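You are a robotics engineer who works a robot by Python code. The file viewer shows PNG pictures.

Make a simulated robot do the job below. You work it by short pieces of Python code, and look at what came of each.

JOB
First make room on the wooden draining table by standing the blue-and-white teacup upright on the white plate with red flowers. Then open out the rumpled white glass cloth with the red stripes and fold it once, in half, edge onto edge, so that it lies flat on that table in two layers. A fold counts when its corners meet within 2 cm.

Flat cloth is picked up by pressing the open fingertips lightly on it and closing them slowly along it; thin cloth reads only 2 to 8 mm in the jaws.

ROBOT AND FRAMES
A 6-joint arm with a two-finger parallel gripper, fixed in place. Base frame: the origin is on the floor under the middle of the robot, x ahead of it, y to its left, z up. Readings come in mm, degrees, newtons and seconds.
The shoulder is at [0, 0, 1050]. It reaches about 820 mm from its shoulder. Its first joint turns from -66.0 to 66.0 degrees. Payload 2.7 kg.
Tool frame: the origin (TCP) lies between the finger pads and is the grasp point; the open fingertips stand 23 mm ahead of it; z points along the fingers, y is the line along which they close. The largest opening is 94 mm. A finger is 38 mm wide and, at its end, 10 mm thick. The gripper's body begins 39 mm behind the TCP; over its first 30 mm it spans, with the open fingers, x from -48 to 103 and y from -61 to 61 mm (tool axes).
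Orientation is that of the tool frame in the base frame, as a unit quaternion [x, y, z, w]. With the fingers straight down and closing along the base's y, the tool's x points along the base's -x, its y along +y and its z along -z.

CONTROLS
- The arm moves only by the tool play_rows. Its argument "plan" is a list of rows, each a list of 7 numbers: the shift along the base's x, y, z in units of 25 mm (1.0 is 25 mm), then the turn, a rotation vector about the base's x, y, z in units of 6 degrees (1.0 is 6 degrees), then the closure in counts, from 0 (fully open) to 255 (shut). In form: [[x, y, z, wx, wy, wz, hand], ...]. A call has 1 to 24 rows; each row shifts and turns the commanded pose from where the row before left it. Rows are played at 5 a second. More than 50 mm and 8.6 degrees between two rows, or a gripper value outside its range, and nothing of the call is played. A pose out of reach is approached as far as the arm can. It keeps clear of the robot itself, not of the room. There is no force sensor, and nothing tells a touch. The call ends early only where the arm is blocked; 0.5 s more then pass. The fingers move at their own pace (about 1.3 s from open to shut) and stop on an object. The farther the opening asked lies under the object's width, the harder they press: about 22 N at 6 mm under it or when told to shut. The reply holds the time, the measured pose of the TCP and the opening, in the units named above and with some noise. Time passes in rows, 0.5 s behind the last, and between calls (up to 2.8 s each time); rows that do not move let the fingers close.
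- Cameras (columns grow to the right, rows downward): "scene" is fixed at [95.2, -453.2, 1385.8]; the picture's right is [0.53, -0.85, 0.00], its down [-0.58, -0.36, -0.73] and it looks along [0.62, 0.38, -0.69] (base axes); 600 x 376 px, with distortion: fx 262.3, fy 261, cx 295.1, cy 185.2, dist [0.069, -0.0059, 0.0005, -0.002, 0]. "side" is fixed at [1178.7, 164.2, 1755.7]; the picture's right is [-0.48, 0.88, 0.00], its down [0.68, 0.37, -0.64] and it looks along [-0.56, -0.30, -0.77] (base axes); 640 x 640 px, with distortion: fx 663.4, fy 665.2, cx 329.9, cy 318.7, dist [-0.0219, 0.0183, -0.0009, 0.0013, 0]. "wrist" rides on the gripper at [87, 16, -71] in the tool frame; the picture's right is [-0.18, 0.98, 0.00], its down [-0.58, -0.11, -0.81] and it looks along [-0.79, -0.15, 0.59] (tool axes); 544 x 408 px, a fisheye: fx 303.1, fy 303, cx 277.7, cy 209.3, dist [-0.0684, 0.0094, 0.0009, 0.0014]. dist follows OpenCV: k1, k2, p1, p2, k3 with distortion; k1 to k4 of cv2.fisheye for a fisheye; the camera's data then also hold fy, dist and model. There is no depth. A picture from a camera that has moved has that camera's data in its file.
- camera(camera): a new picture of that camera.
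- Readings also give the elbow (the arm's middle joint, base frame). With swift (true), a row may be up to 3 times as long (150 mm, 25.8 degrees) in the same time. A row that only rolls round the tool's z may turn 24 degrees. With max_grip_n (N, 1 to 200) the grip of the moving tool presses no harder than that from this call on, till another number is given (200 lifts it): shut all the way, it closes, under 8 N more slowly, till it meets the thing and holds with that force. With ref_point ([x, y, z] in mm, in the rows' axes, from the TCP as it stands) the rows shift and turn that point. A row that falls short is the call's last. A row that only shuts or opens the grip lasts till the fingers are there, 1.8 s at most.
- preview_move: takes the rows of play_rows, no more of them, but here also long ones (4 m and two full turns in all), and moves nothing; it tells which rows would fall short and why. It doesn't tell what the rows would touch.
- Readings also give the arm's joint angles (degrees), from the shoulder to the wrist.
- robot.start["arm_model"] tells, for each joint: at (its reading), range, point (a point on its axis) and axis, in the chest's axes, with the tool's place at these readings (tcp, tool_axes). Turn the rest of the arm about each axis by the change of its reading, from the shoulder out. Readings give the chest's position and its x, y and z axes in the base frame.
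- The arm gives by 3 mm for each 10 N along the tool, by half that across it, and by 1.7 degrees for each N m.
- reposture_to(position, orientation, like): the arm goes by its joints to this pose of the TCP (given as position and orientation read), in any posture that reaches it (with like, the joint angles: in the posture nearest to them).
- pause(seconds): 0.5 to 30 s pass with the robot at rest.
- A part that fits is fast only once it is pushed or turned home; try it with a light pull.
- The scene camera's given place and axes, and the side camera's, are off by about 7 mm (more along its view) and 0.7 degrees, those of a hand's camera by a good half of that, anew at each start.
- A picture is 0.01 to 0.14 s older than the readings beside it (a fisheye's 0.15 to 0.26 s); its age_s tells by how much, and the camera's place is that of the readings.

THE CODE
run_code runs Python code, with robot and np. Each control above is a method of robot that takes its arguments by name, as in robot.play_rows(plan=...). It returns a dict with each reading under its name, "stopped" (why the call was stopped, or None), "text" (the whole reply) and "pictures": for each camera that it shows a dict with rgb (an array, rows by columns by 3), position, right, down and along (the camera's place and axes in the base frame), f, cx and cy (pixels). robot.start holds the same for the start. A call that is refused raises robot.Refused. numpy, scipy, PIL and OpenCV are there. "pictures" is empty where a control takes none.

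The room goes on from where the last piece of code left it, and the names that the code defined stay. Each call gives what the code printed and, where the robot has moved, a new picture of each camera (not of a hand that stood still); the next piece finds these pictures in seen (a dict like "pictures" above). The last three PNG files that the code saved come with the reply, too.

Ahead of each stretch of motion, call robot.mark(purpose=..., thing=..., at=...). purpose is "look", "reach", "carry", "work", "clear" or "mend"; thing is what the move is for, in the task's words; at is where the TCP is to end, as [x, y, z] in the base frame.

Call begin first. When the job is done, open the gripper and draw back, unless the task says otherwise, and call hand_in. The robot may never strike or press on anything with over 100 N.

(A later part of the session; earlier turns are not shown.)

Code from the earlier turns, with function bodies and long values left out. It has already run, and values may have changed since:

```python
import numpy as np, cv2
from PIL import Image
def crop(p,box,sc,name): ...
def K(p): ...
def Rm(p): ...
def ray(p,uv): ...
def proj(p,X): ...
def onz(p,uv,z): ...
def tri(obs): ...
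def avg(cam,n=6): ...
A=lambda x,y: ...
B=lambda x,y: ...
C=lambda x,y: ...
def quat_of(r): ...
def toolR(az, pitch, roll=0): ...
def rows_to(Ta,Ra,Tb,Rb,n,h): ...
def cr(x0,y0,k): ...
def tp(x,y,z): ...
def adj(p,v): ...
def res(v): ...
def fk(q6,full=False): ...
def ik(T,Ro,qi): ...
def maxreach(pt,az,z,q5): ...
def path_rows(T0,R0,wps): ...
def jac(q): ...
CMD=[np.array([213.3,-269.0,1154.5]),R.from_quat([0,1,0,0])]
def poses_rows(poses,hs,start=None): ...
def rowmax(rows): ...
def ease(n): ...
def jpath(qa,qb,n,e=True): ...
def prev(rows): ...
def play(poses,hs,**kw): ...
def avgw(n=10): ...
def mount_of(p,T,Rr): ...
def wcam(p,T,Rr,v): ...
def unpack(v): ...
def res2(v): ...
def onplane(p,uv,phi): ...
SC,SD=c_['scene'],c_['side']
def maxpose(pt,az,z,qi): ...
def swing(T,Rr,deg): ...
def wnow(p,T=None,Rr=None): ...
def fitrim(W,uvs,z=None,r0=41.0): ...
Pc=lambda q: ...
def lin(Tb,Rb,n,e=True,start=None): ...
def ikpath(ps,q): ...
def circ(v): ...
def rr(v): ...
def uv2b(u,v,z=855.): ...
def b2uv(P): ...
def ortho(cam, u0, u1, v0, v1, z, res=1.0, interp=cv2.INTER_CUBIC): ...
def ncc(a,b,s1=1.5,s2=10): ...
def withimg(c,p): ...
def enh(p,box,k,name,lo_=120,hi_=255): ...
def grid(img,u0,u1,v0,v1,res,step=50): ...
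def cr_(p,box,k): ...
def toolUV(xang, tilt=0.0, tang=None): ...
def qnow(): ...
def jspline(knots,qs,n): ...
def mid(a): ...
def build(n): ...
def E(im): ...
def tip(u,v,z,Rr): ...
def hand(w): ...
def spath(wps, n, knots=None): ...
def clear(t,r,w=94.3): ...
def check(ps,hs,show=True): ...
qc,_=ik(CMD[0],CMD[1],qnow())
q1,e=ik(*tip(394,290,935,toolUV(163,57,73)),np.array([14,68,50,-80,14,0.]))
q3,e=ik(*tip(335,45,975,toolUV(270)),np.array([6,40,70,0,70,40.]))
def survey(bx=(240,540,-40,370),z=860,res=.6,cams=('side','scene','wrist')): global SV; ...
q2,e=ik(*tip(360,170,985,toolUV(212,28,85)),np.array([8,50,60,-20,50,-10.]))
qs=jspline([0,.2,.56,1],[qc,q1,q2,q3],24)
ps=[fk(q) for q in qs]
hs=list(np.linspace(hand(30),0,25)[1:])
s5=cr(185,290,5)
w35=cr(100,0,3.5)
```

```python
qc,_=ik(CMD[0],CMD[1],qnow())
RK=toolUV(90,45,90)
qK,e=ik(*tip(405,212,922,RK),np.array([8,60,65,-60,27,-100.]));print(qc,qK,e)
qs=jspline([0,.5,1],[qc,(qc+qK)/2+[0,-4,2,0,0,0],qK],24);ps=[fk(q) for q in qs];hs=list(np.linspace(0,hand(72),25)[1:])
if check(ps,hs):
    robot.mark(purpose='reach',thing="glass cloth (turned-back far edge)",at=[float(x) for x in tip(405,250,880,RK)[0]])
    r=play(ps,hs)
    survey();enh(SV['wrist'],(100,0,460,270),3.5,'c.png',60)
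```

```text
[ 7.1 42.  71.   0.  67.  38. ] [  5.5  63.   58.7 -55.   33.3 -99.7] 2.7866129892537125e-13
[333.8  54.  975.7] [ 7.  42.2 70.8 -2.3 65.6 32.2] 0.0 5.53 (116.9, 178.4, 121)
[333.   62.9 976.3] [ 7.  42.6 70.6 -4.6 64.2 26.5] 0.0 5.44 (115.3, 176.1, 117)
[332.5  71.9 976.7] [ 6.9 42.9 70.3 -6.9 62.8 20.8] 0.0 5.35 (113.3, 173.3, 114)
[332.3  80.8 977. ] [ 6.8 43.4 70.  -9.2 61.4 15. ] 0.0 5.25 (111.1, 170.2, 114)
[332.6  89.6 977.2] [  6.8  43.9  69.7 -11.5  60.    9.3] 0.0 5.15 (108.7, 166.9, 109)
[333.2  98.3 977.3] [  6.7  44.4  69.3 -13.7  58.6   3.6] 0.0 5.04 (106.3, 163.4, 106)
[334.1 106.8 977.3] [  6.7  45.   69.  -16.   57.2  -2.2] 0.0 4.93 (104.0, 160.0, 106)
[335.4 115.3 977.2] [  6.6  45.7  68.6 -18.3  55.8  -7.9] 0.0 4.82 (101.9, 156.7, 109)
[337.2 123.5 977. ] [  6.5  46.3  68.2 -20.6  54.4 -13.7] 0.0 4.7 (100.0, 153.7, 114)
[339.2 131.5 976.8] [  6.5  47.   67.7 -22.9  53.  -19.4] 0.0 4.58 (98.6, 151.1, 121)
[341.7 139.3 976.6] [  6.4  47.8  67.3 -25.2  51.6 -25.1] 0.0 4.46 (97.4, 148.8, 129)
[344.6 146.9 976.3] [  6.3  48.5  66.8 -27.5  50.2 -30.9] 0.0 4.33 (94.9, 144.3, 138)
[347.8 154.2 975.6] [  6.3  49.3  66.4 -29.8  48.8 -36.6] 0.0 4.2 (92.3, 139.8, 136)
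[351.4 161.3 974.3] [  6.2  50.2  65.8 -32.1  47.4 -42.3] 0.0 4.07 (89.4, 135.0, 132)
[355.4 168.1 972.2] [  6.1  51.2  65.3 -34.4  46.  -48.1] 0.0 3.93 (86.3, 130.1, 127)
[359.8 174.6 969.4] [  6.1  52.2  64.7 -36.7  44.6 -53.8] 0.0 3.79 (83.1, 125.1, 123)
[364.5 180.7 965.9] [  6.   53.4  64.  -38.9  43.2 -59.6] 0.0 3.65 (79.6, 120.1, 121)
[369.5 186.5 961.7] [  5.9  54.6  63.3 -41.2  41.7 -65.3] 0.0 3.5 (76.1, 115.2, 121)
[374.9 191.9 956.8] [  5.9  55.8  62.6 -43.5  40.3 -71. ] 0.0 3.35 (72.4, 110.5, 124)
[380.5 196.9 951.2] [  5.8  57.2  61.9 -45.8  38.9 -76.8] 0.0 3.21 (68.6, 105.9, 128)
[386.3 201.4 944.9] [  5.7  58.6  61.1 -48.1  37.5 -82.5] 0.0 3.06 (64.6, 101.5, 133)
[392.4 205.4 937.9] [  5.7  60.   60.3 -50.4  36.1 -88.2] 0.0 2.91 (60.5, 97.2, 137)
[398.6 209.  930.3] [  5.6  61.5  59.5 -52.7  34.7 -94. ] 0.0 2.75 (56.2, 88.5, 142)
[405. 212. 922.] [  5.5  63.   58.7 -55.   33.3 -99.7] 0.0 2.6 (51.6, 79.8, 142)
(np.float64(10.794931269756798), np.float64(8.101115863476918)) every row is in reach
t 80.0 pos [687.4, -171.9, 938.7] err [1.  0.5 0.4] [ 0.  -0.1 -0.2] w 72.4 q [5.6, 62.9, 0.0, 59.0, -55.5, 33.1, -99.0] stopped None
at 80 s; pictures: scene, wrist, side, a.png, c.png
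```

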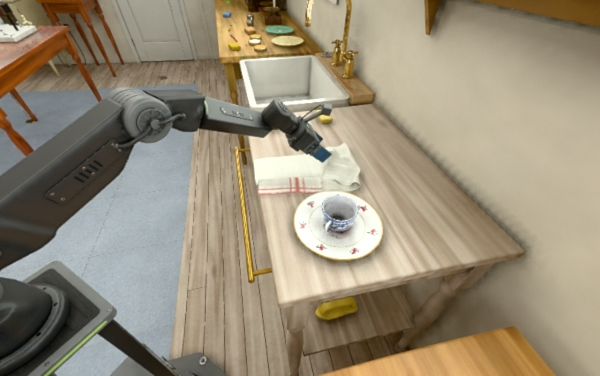

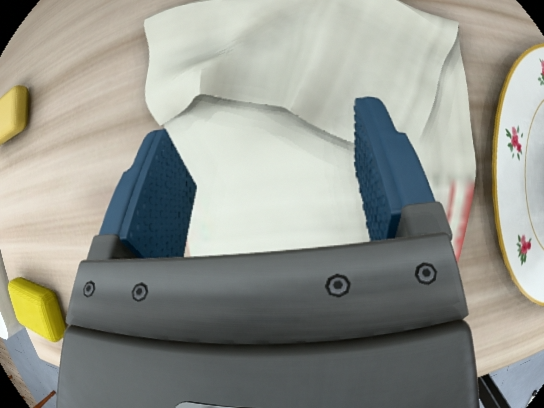

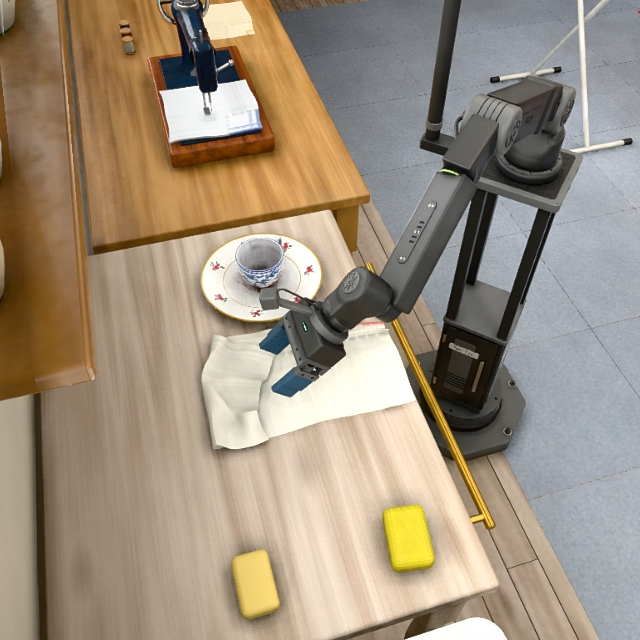

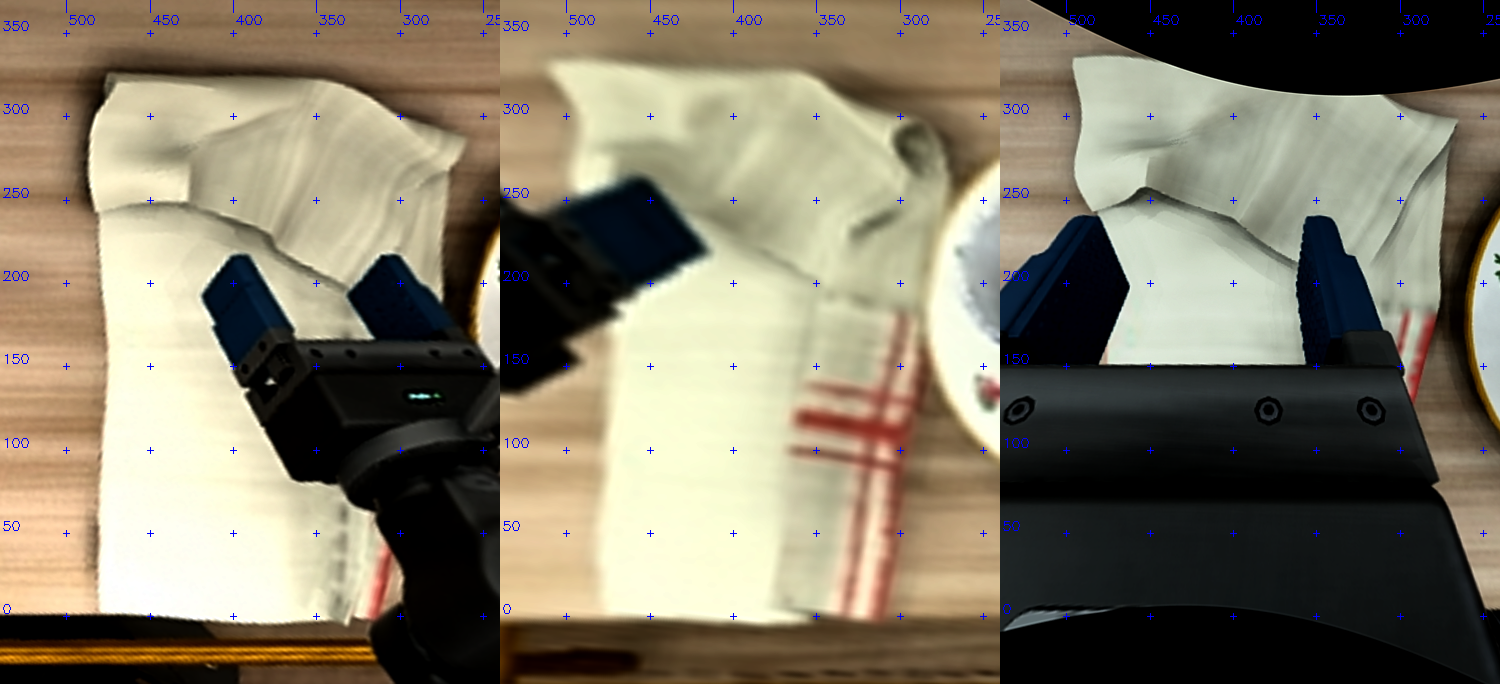

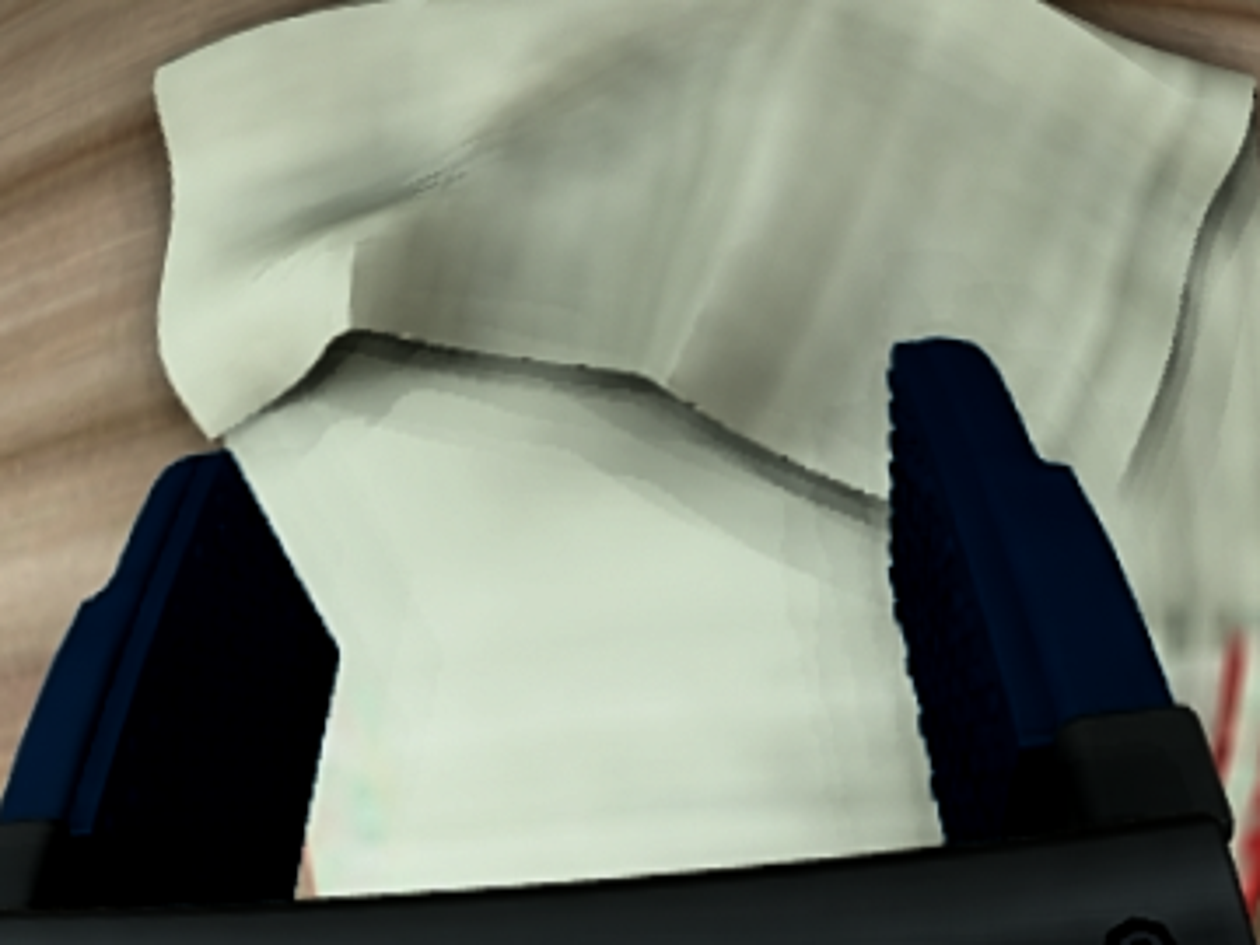

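```python
Wk=SV['wrist']
for k,o in {'kink1':[(SV['side'],s5(383,462)),(Wk,w35(645,377))],'kink2':[(SV['side'],s5(362,602)),(Wk,w35(350,332))],'kink2 back':[(SV['side'],s5(270,615)),(Wk,w35(355,243))],
 'B':[(SV['side'],s5(422,745)),(Wk,w35(213,440))],'fold +u':[(SV['side'],s5(150,772)),(Wk,w35(157,70))],'fold -u':[(SV['side'],s5(145,225)),(Wk,w35(1253,88))]}.items():
    X,rs=tri(o);print(k,b2uv(X),rs)
# edge heights between the kinks: intersect the wrist's edge curve with the side camera's
eW=[w35(*q) for q in ((420,345),(500,358),(580,370),(720,422),(800,465),(880,497))]
eS=np.array([s5(*q) for q in ((422,745),(395,700),(372,640),(362,602),(368,550),(375,500),(383,462),(410,445),(425,390),(445,330),(463,292))])
eS=np.vstack([np.linspace(a,b,20) for a,b in zip(eS[:-1],eS[1:])])
for uv in eW:
    zs=np.arange(858,895,.5);P=np.array([onz(Wk,[uv],z)[0] for z in zs]);d=np.linalg.norm(proj(SD,P)[:,None]-eS[None],axis=2).min(1);print(b2uv(P[d.argmin()]),round(d.min(),1))
```

```text
kink1 [398.  233.  888.5] [array([-0.4, -0.1]), array([-0.2,  1.1])]
kink2 [443.8 250.1 884.9] [array([-0.2, -0. ]), array([-0.1,  0.5])]
kink2 back [441.3 272.7 881.3] [array([3.5, 0.8]), array([ 2.1, -8.6])]
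B [483.5 242.4 861.3] [array([-0.3, -0. ]), array([-0.1,  0.6])]
fold +u [482.4 321.2 881.4] [array([1. , 0.4]), array([ 0.6, -2. ])]
fold -u [278.4 286.5 879.8] [array([0.3, 0.6]), array([ 1.3, -0.6])]
[436.1 249.  872. ] 0.1
[425.3 246.9 859.5] 0.2
[406.9 235.8 890. ] 0.1
[388.1 227.2 876. ] 0.1
[375.8 220.2 861.5] 0.1
[363.4 213.2 866.5] 0.1
at 80 s; pictures: none, as the robot has not moved
```

```python
RK2=toolUV(99,45,99)
wps=[tip(396,250,897,RK2),tip(393,260,878.5,RK2)]
ps=spath(wps,8,[0,.55,1]);hs=list(np.linspace(hand(72),hand(50),6)[1:])+[hand(50)]*3
for w in(42,34,26,18,10,0): ps.append(ps[-1]);hs.append(hand(w))
if check(ps,hs,False):
    print(clear(*ps[-1],50))
    r=play(ps,hs)
    survey();enh(SV['wrist'],(100,0,460,270),3.5,'c.png',60)
```

```text
(np.float64(12.977186006857904), np.float64(3.076422802404222)) would fall short: row 6 (row 6: the arm is stretched; short by 3.0 mm and 0.0 degrees; no clear posture reaches the last pose from here; it does with the tool turned by [-8.0, -25.0, 15.0] degrees about the base axes)
at 80 s; pictures: scene, wrist, side
```

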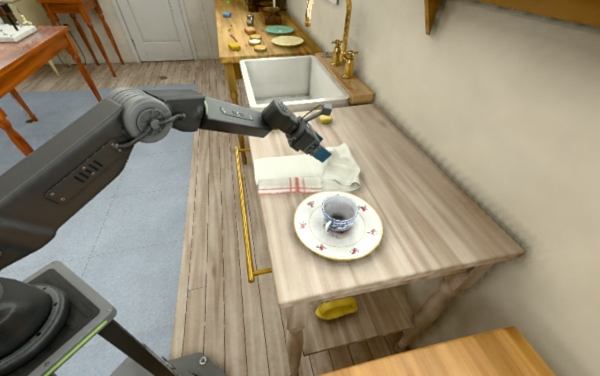

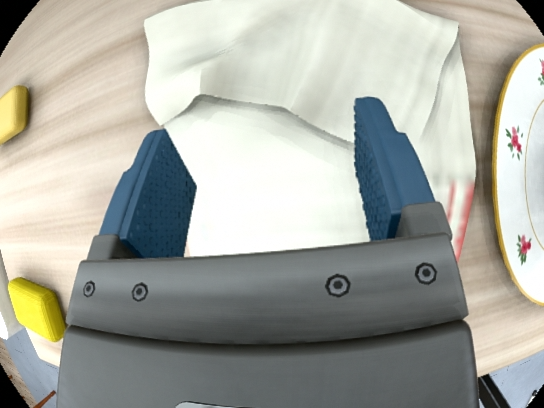

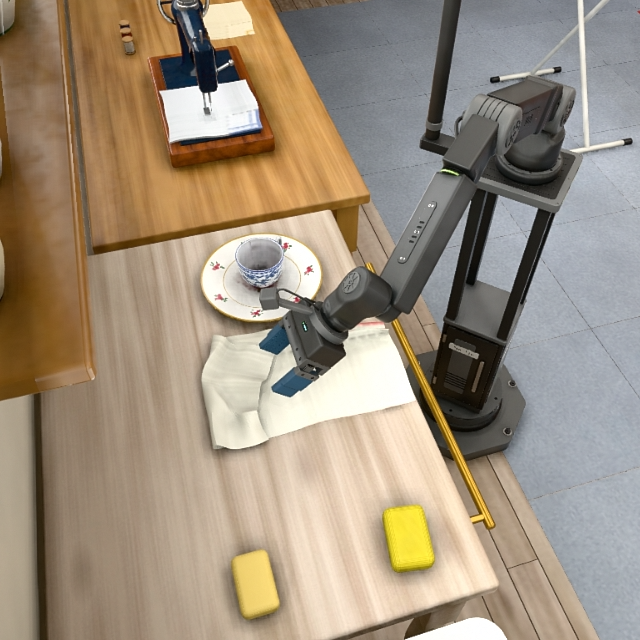

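```python
RK2=toolUV(95,52,95)
wps=[tip(396,248,898,toolUV(94,50,94)),tip(393.5,258,880,RK2)]
ps=spath(wps,8,[0,.55,1]);hs=list(np.linspace(hand(72),hand(50),6)[1:])+[hand(50)]*3
for w in(36,22,10,0): ps.append(ps[-1]);hs.append(hand(w))
if check(ps,hs,False):
    print(clear(*ps[-1],50))
    r=play(ps,hs)
    survey();enh(SV['wrist'],(100,0,460,270),3.5,'c.png',60)
```

```text
(np.float64(12.170834891637632), np.float64(1.843407812798795)) every row is in reach
(8.0, 27.7, 133)
t 88.9 pos [709.4, -210.4, 894.9] err [-1.2  0.3  0.7] [-0.2 -0.1 -0. ] w 2.4 q [7.9, 76.4, 0.0, 43.7, -66.2, 35.5, -89.6] stopped None
at 89 s; pictures: scene, wrist, side, a.png, c.png
```

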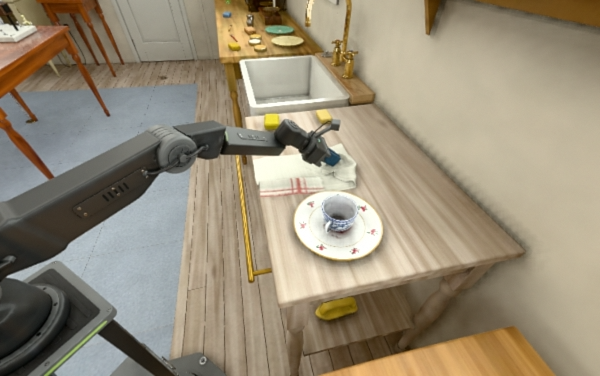

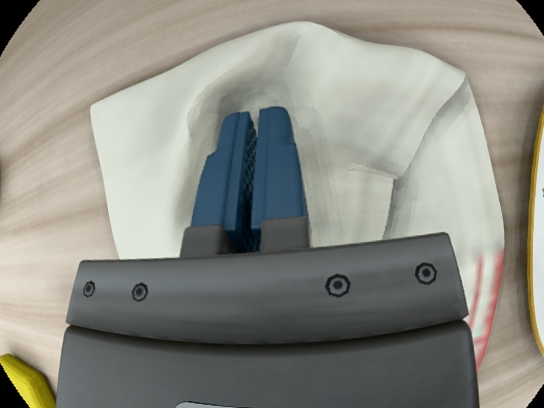

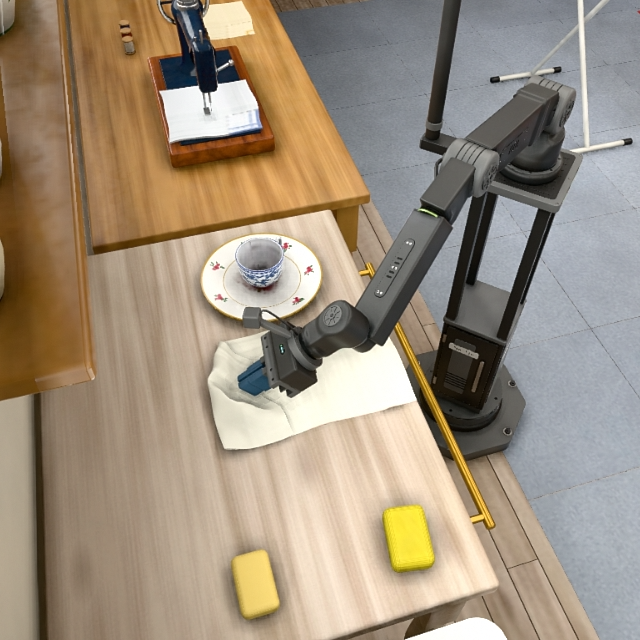

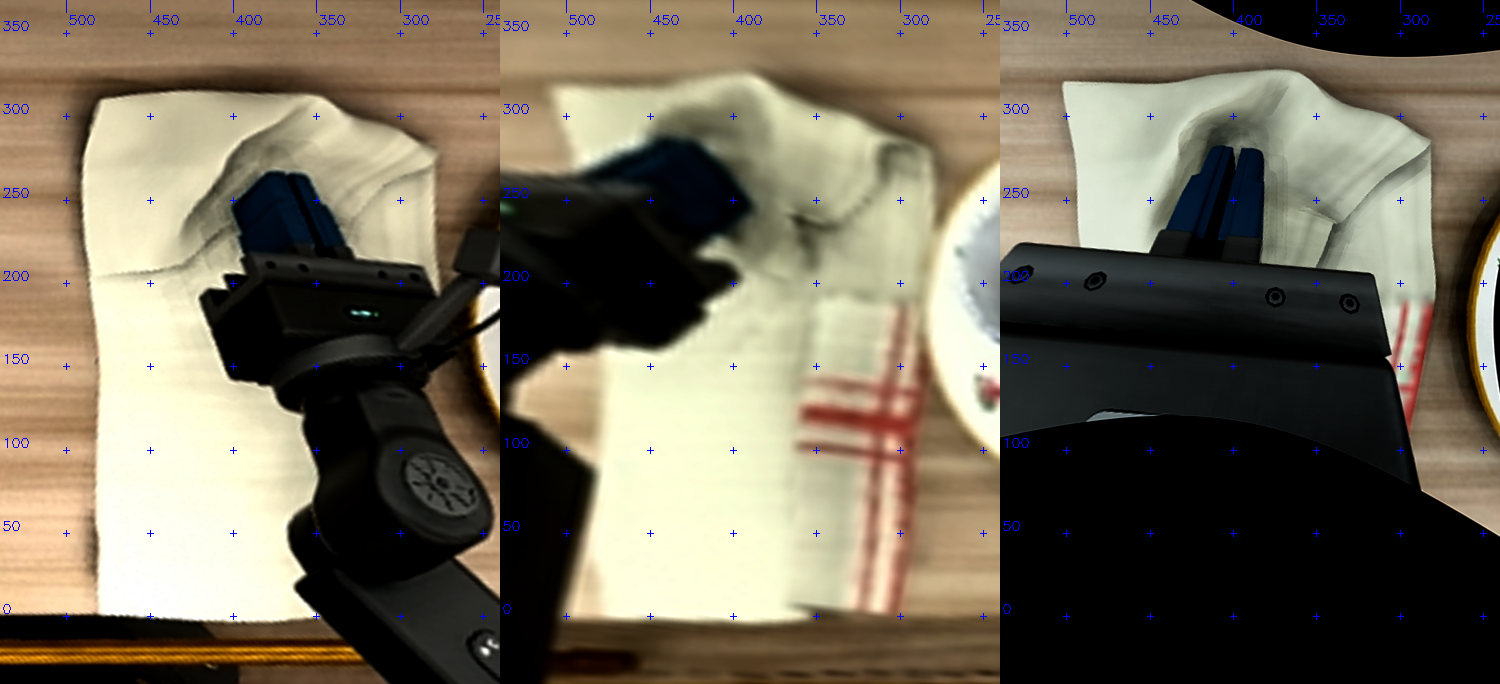

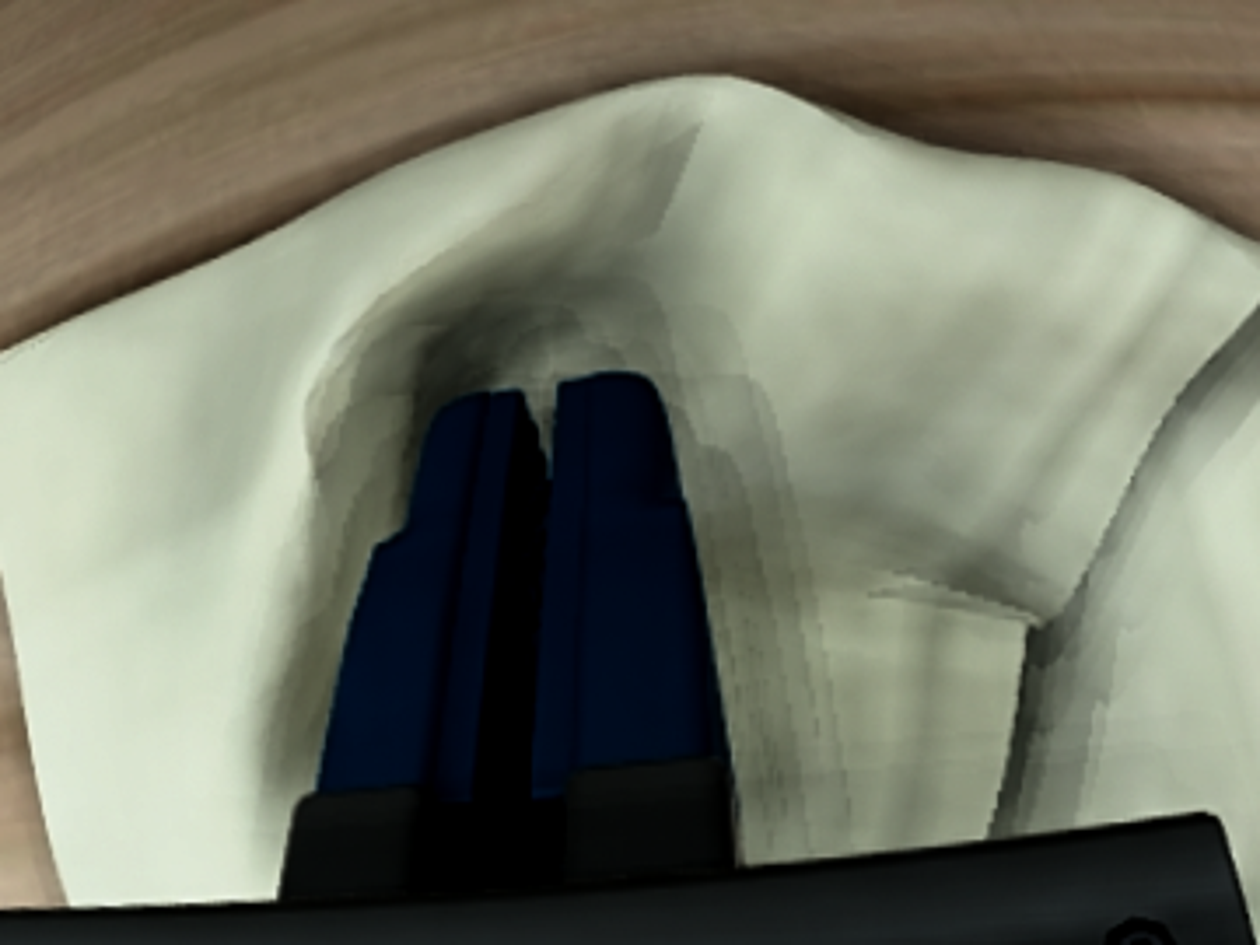

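```python
wps=[tip(392,272,915,toolUV(90,56,90)),tip(389,305,940,toolUV(81,65,81)),tip(385,331,942,toolUV(72,72,72))]
ps=spath(wps,14,[0,.3,.66,1])
if check(ps,255):
    robot.mark(purpose='work',thing="glass cloth (turn the far flap out)",at=[float(x) for x in ps[-1][0]])
    r=play(ps,255)
    survey((240,540,60,440));enh(SV['wrist'],(0,0,544,270),2.4,'c.png',60);enh(SV['side'],(160,300,340,470),6,'b.png',40)
```

```text
[393.2 260.3 889.6] [  8.2  75.6  43.9 -66.   34.8 -90.7] 0.0 1.88 (17.5, 36.3, 132)
[392.9 263.3 898.6] [  8.6  74.4  45.1 -67.6  33.5 -90.3] 0.0 1.89 (26.3, 44.0, 131)
[392.5 267.  906.8] [  9.1  73.5  46.2 -69.7  32.  -89.5] 0.0 1.88 (34.3, 50.6, 129)
[392.1 271.1 913.8] [  9.7  72.7  47.1 -72.3  30.4 -88.3] 0.0 1.84 (41.0, 55.9, 128)
[391.6 276.1 920.1] [ 10.4  72.2  47.8 -75.6  28.6 -86.6] 0.0 1.78 (47.1, 60.2, 126)
[391.1 282.4 926.6] [ 11.3  71.9  48.3 -80.   26.4 -84. ] 0.0 1.7 (53.3, 64.1, 122)
[390.5 289.6 932.5] [ 12.4  71.9  48.3 -85.4  24.2 -80.6] 0.0 1.59 (58.9, 67.3, 119)
[389.9 296.8 937.2] [ 13.6  72.2  48.  -91.7  21.9 -76.3] 0.0 1.48 (63.3, 69.1, 116)
[389.2 303.5 939.8] [ 14.9  72.8  47.3 -98.6  19.6 -71.2] 0.0 1.36 (65.6, 69.0, 113)
[388.4 309.5 940.4] [  16.2   73.5   46.4 -106.1   17.5  -65.5] 0.0 1.26 (66.1, 67.4, 111)
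[387.6 315.2 941. ] [  17.6   74.4   45.  -114.1   15.4  -59.2] 0.0 1.14 (66.4, 65.7, 108)
[386.8 320.7 941.4] [  19.    75.5   43.1 -122.9   13.3  -52.1] 0.0 1.0 (66.7, 64.0, 106)
[385.9 325.9 941.8] [  20.3   76.8   40.4 -132.6   11.1  -43.9] 0.0 0.84 (66.9, 62.4, 105)
[385. 331. 942.] [  21.7   78.4   36.7 -144.     8.7  -34. ] 0.0 0.63 (66.9, 60.7, 105)
(np.float64(9.664892920742938), np.float64(2.7385766842996158)) every row is in reach
t 92.3 pos [747.7, -273.2, 949.3] err [-0.6 -0.9  0.2] [ 0.4 -0.   0. ] w 2.4 q [22.0, 78.1, 0.0, 37.0, -146.4, 8.3, -31.5] stopped None
at 92 s; pictures: scene, wrist, side, a.png, c.png, b.png
```

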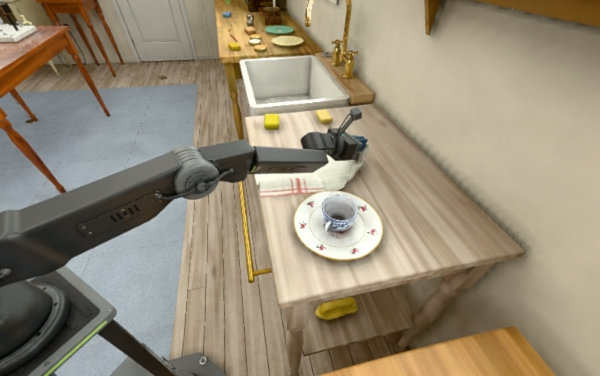

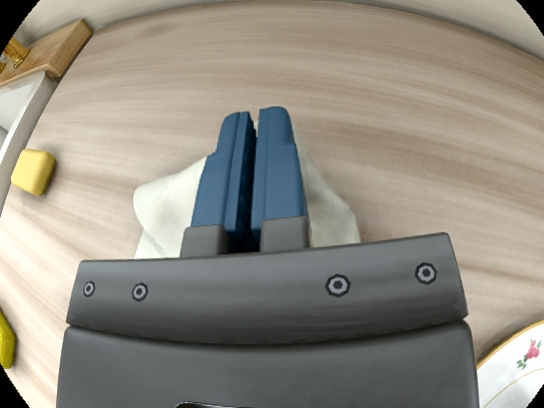

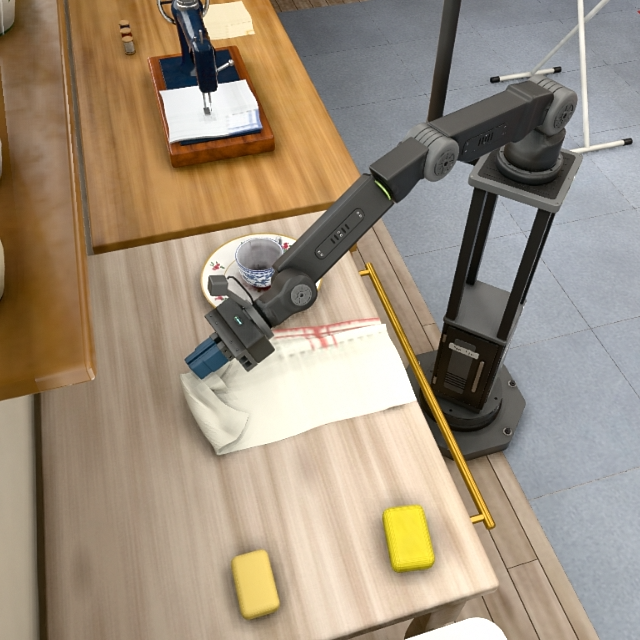

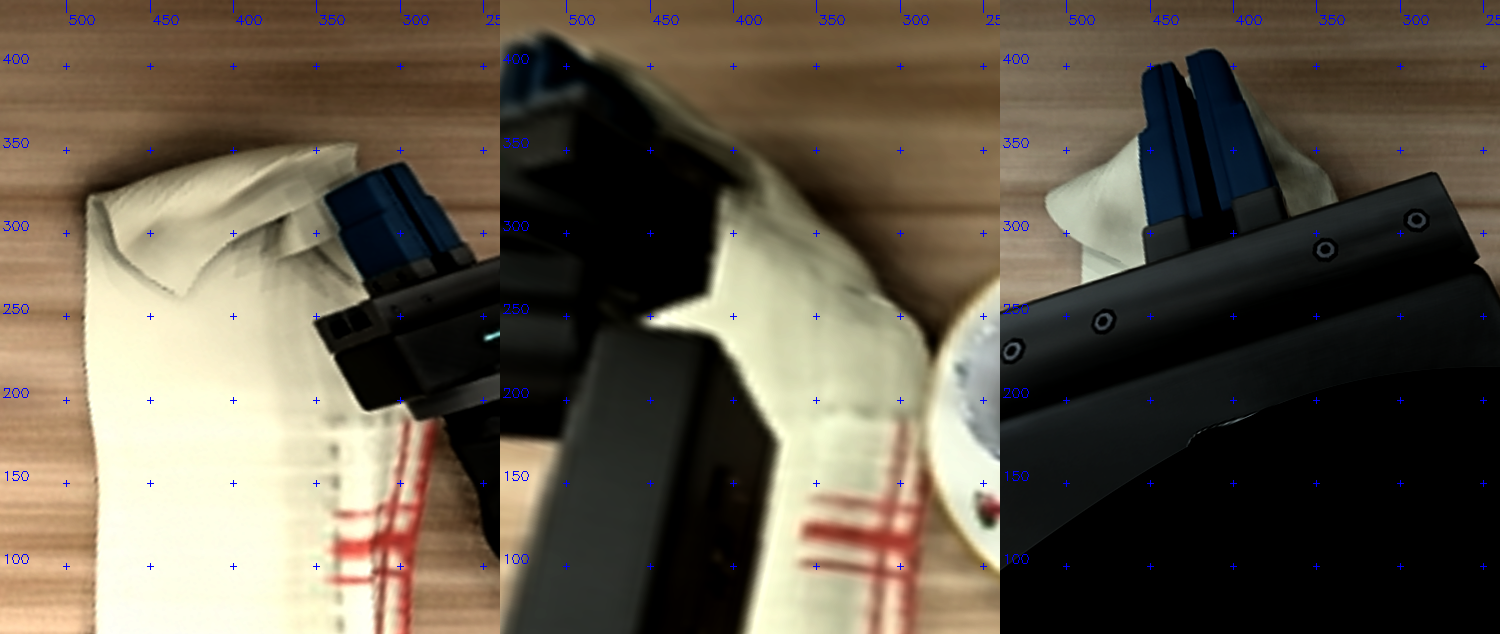

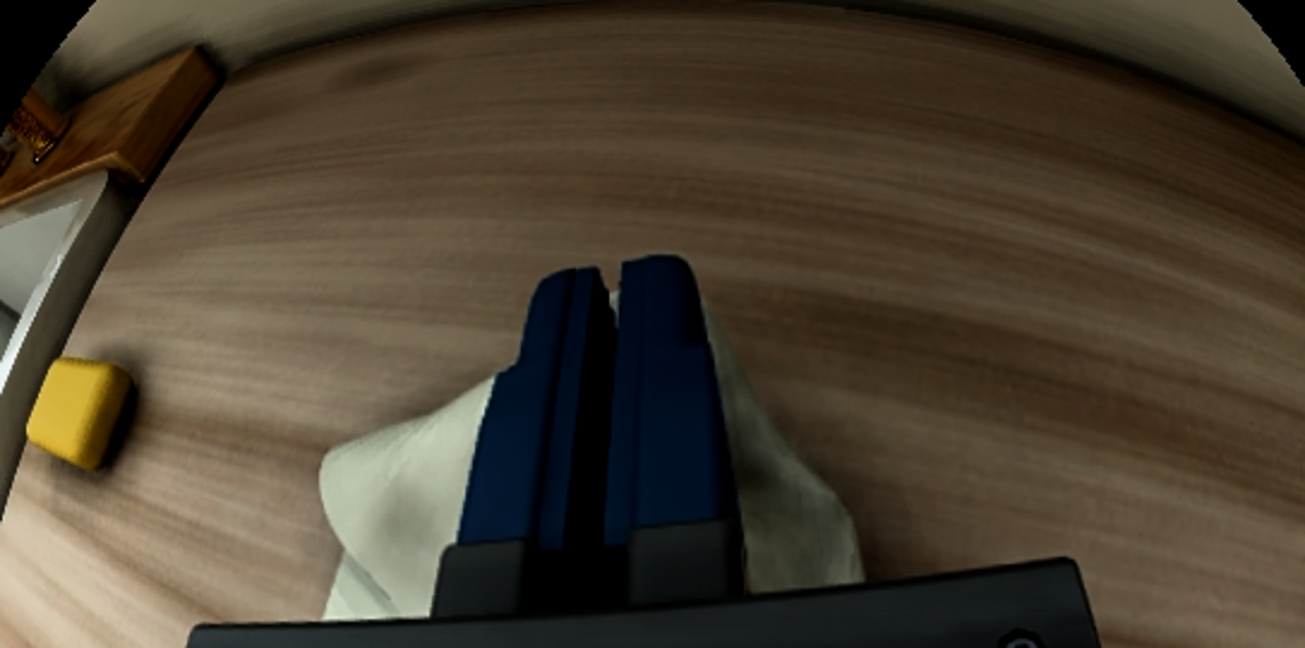

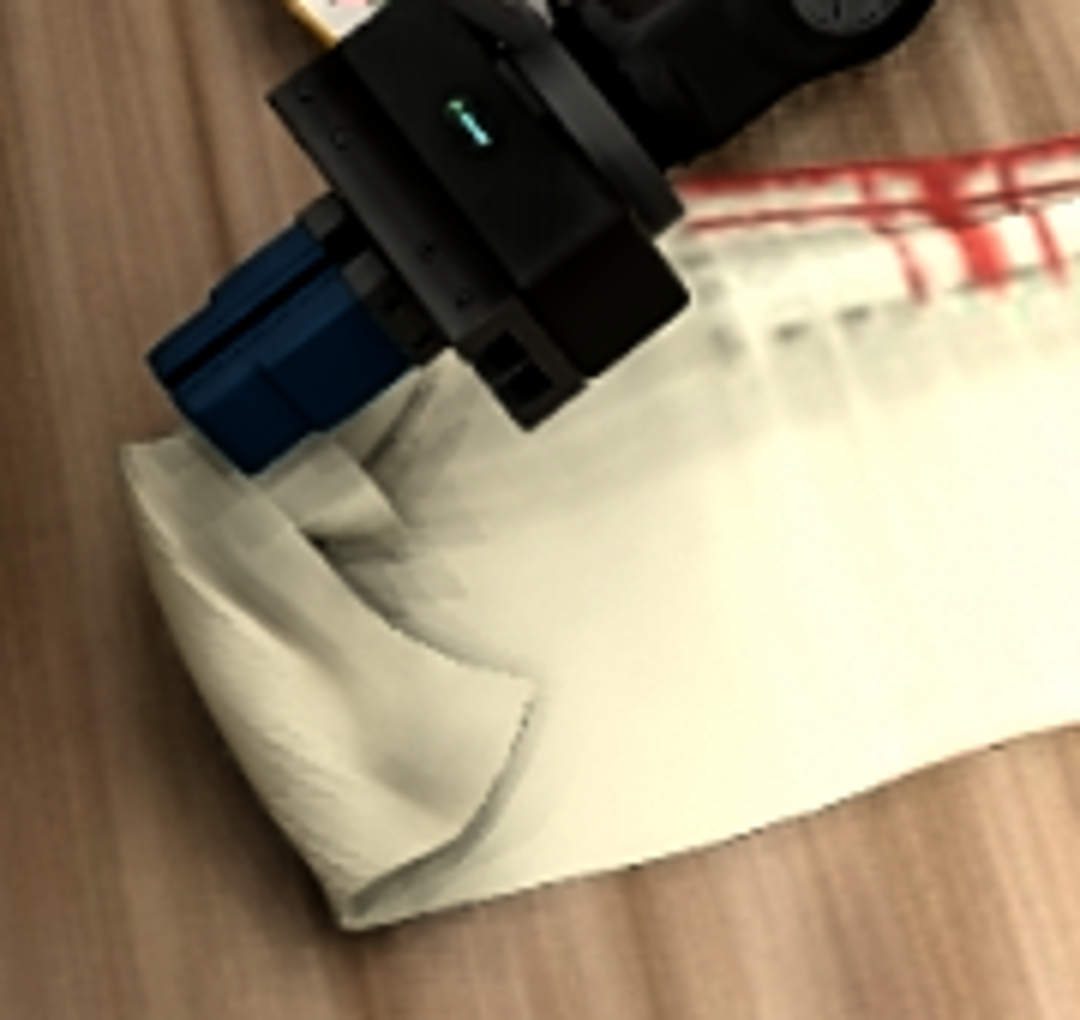

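```python
RE=toolUV(72,70,72)
wps=[tip(385,331,918,RE),tip(384,330,900,toolUV(73,68,73))]
ps=spath(wps,7,[0,.5,1]);hs=[255]*7
ps+=[ps[-1]];hs+=[hand(26)]
ps+=lin(*tip(372,296,935,toolUV(78,62,78)),6,start=ps[-1]);hs+=list(np.linspace(hand(26),hand(60),7)[1:])
if check(ps,hs):
    r=play(ps,hs)
    survey((240,540,60,440));enh(SV['wrist'],(0,0,544,270),2.4,'c.png',60);enh(SV['side'],(140,300,340,480),6,'b.png',40)
```

```text
[385.  331.1 934.5] [  21.7   79.4   35.9 -142.3    8.4  -35.7] 0.0 0.6 (59.5, 54.0, 104)
[385.  331.1 927.5] [  21.6   80.3   35.2 -140.4    8.2  -37.5] 0.0 0.57 (52.5, 47.8, 103)
[385. 331. 921.] [  21.5   81.2   34.6 -138.2    7.9  -39.6] 0.0 0.54 (46.1, 42.1, 103)
[385.  330.9 915.1] [  21.3   82.    34.  -135.7    7.7  -42. ] 0.0 0.52 (40.3, 37.0, 103)
[384.8 330.7 909.6] [  21.1   82.6   33.6 -132.2    7.8  -45.3] 0.0 0.5 (34.9, 32.3, 103)
[384.4 330.4 904.6] [  20.8   83.2   33.4 -128.2    8.1  -49. ] 0.0 0.5 (29.9, 28.1, 103)
[384. 330. 900.] [  20.4   83.7   33.3 -124.     8.5  -52.9] 0.0 0.5 (25.4, 24.3, 103)
[384. 330. 900.] [  20.4   83.7   33.3 -124.     8.5  -52.9] 0.0 0.5 (25.4, 24.3, 103)
[382.5 325.7 904.4] [  20.3   81.    37.5 -125.     9.4  -51.3] 0.0 0.65 (29.9, 29.9, 100)
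[380.4 319.8 910.5] [  20.    77.8   42.3 -124.    10.6  -51.6] 0.0 0.82 (36.1, 37.4, 97)
[378.  313.  917.5] [  19.5   74.6   46.9 -121.1   11.7  -53.6] 0.0 1.0 (43.2, 46.1, 94)
[375.6 306.2 924.5] [  18.9   71.8   50.9 -117.2   12.8  -56.5] 0.0 1.15 (50.4, 54.9, 92)
[373.5 300.3 930.6] [  18.3   69.5   53.9 -113.3   13.6  -59.5] 0.0 1.26 (56.6, 62.5, 91)
[372. 296. 935.] [  17.9   68.    55.9 -110.3   14.3  -61.9] 0.0 1.34 (61.2, 68.0, 92)
(np.float64(10.202982660463443), np.float64(1.561757300197997)) every row is in reach
t 96.0 pos [717.3, -254.6, 946.2] err [0.5 1.  0.4] [ 0.1 -0.2 -0.2] w 59.4 q [18.0, 67.8, 0.0, 56.2, -111.5, 14.5, -60.4] stopped None
at 96 s; pictures: scene, wrist, side, a.png, c.png, b.png
```

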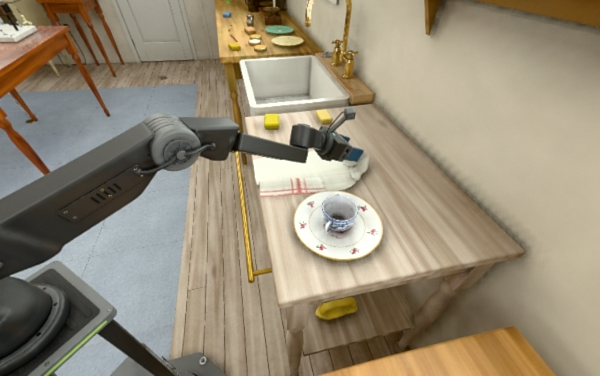

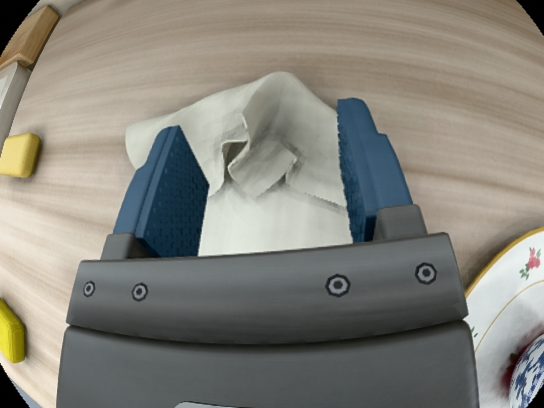

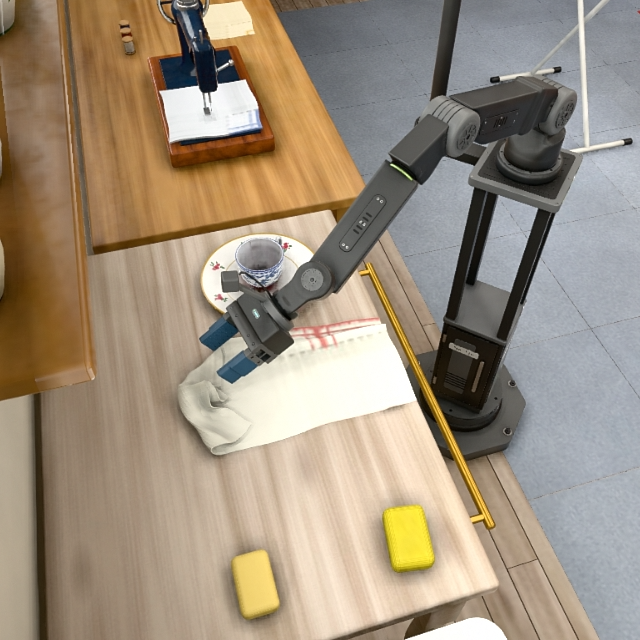

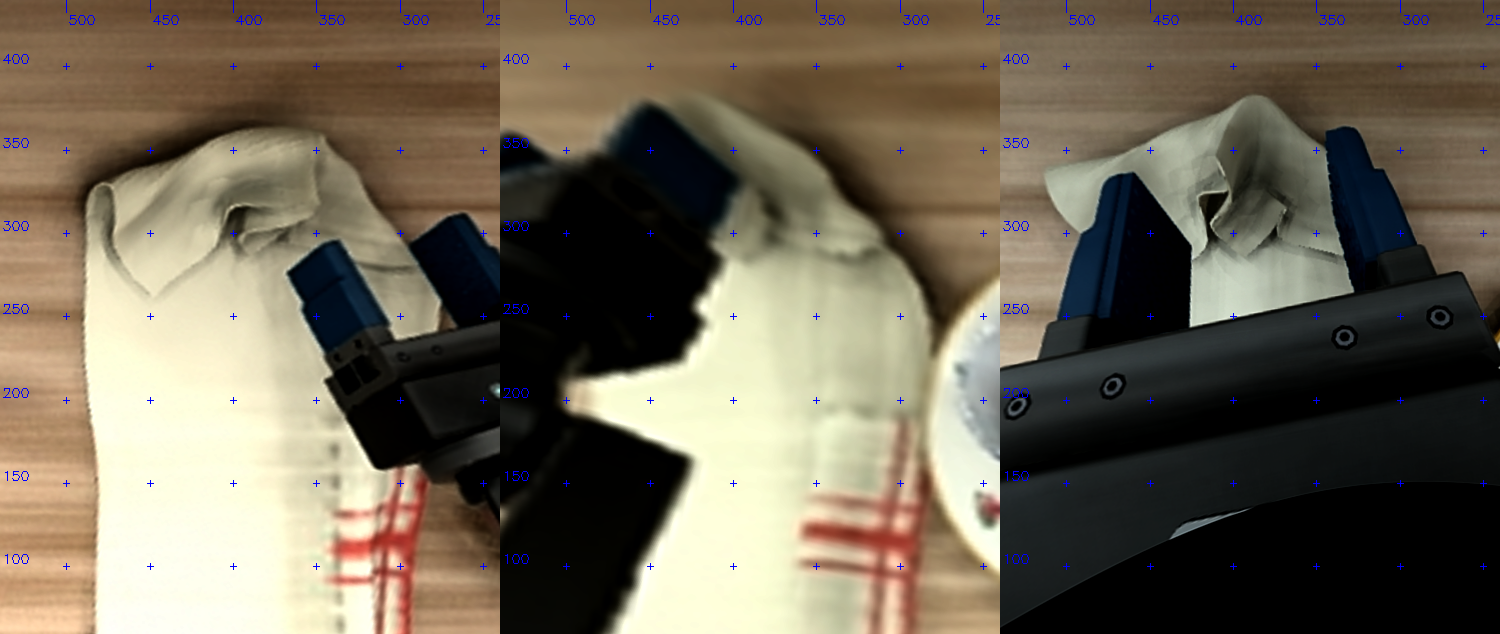

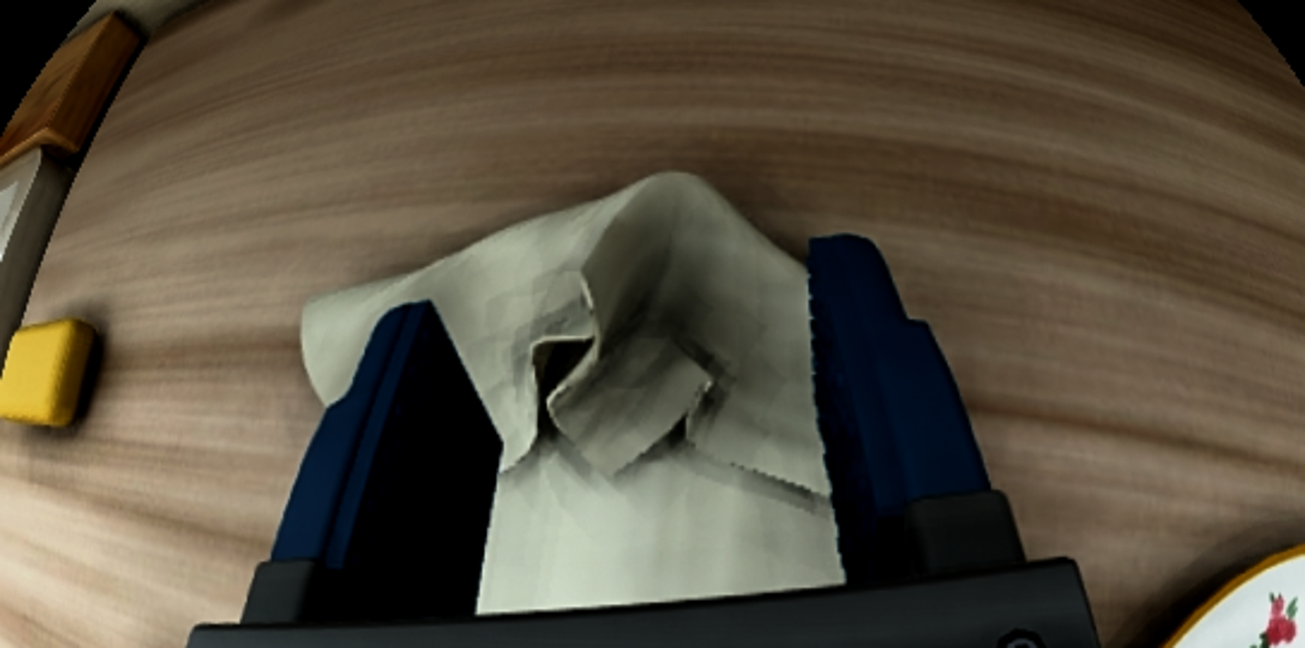

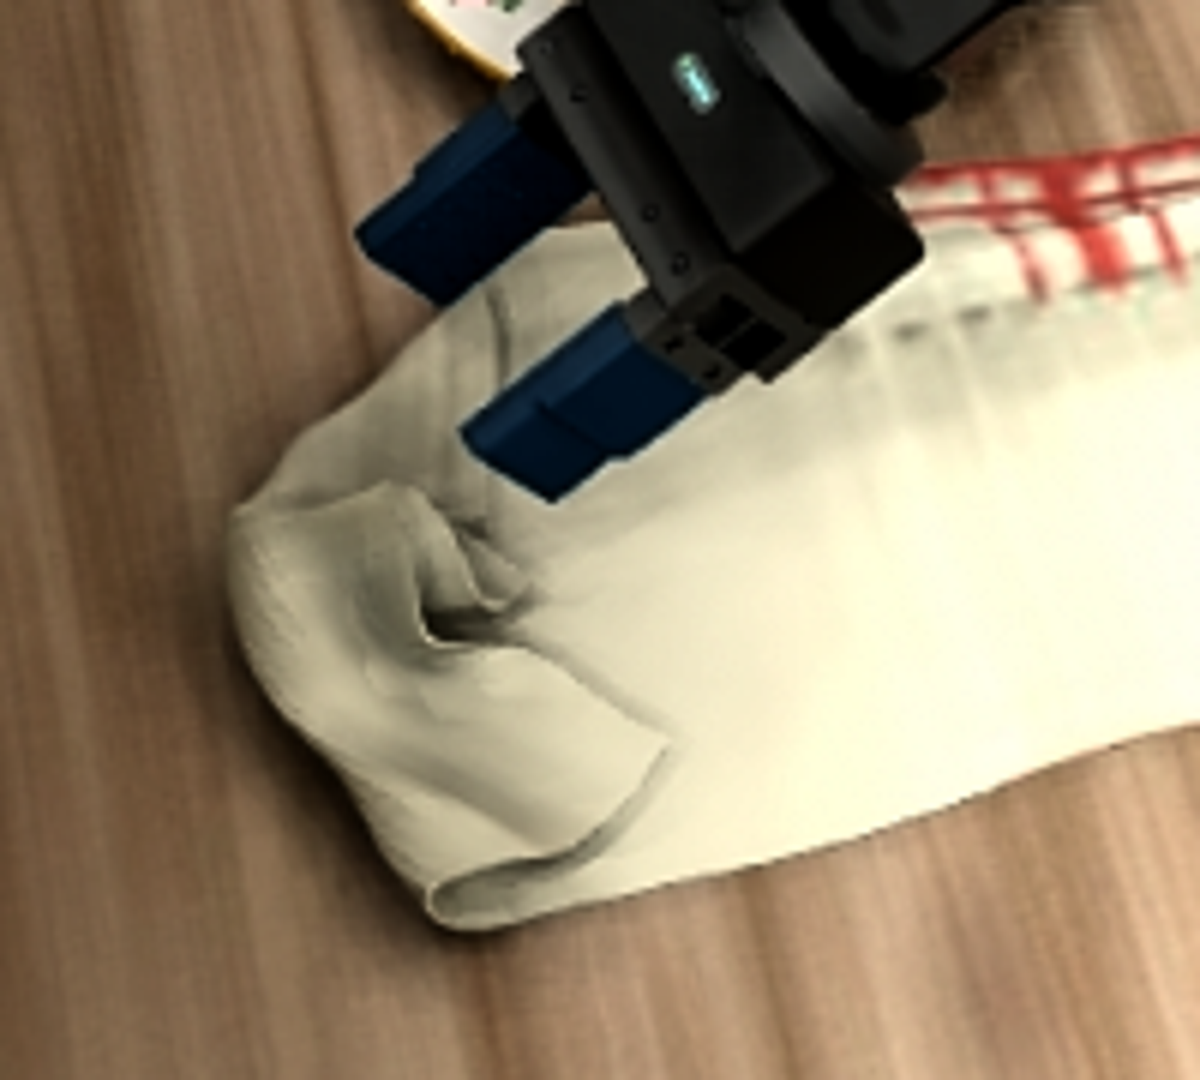

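```python
enh(SV['wrist'],(200,90,330,220),9,'c.png',50);enh(SV['side'],(190,365,260,435),16,'b.png',60)
w24=cr(0,0,2.4);s6=cr(140,300,6);Wk=SV['wrist']
for k,o in {'A':[(SV['side'],s6(540,590)),(Wk,w24(612,478))],'p1':[(SV['side'],s6(490,610)),(Wk,w24(552,402))],'p2':[(SV['side'],s6(470,520)),(Wk,w24(712,385))],
 'top':[(SV['side'],s6(390,483)),(Wk,w24(582,272))],'p3':[(SV['side'],s6(428,640)),(Wk,w24(535,345))],'nose':[(SV['side'],s6(235,510)),(Wk,w24(680,175))]}.items():
    X,rs=tri(o);print(k,b2uv(X),rs)
```

```text
A [392.8 285.5 858. ] [array([-0.4, -0. ]), array([-0.3,  0.9])]
p1 [406.9 300.3 876. ] [array([-0.9, -0.1]), array([-0.7,  2. ])]
p2 [369.4 304.9 867.8] [array([-4.2, -0.8]), array([-4.5,  9.9])]
top [390.2 317.8 917.8] [array([-0.9, -0.2]), array([-1.2,  2.5])]
p3 [413.3 316.1 878.1] [array([-0.1, -0. ]), array([-0.1,  0.1])]
nose [376.1 355.9 900.3] [array([0.3, 0.2]), array([ 0.5, -0.8])]
at 96 s; pictures: c.png, b.png
```

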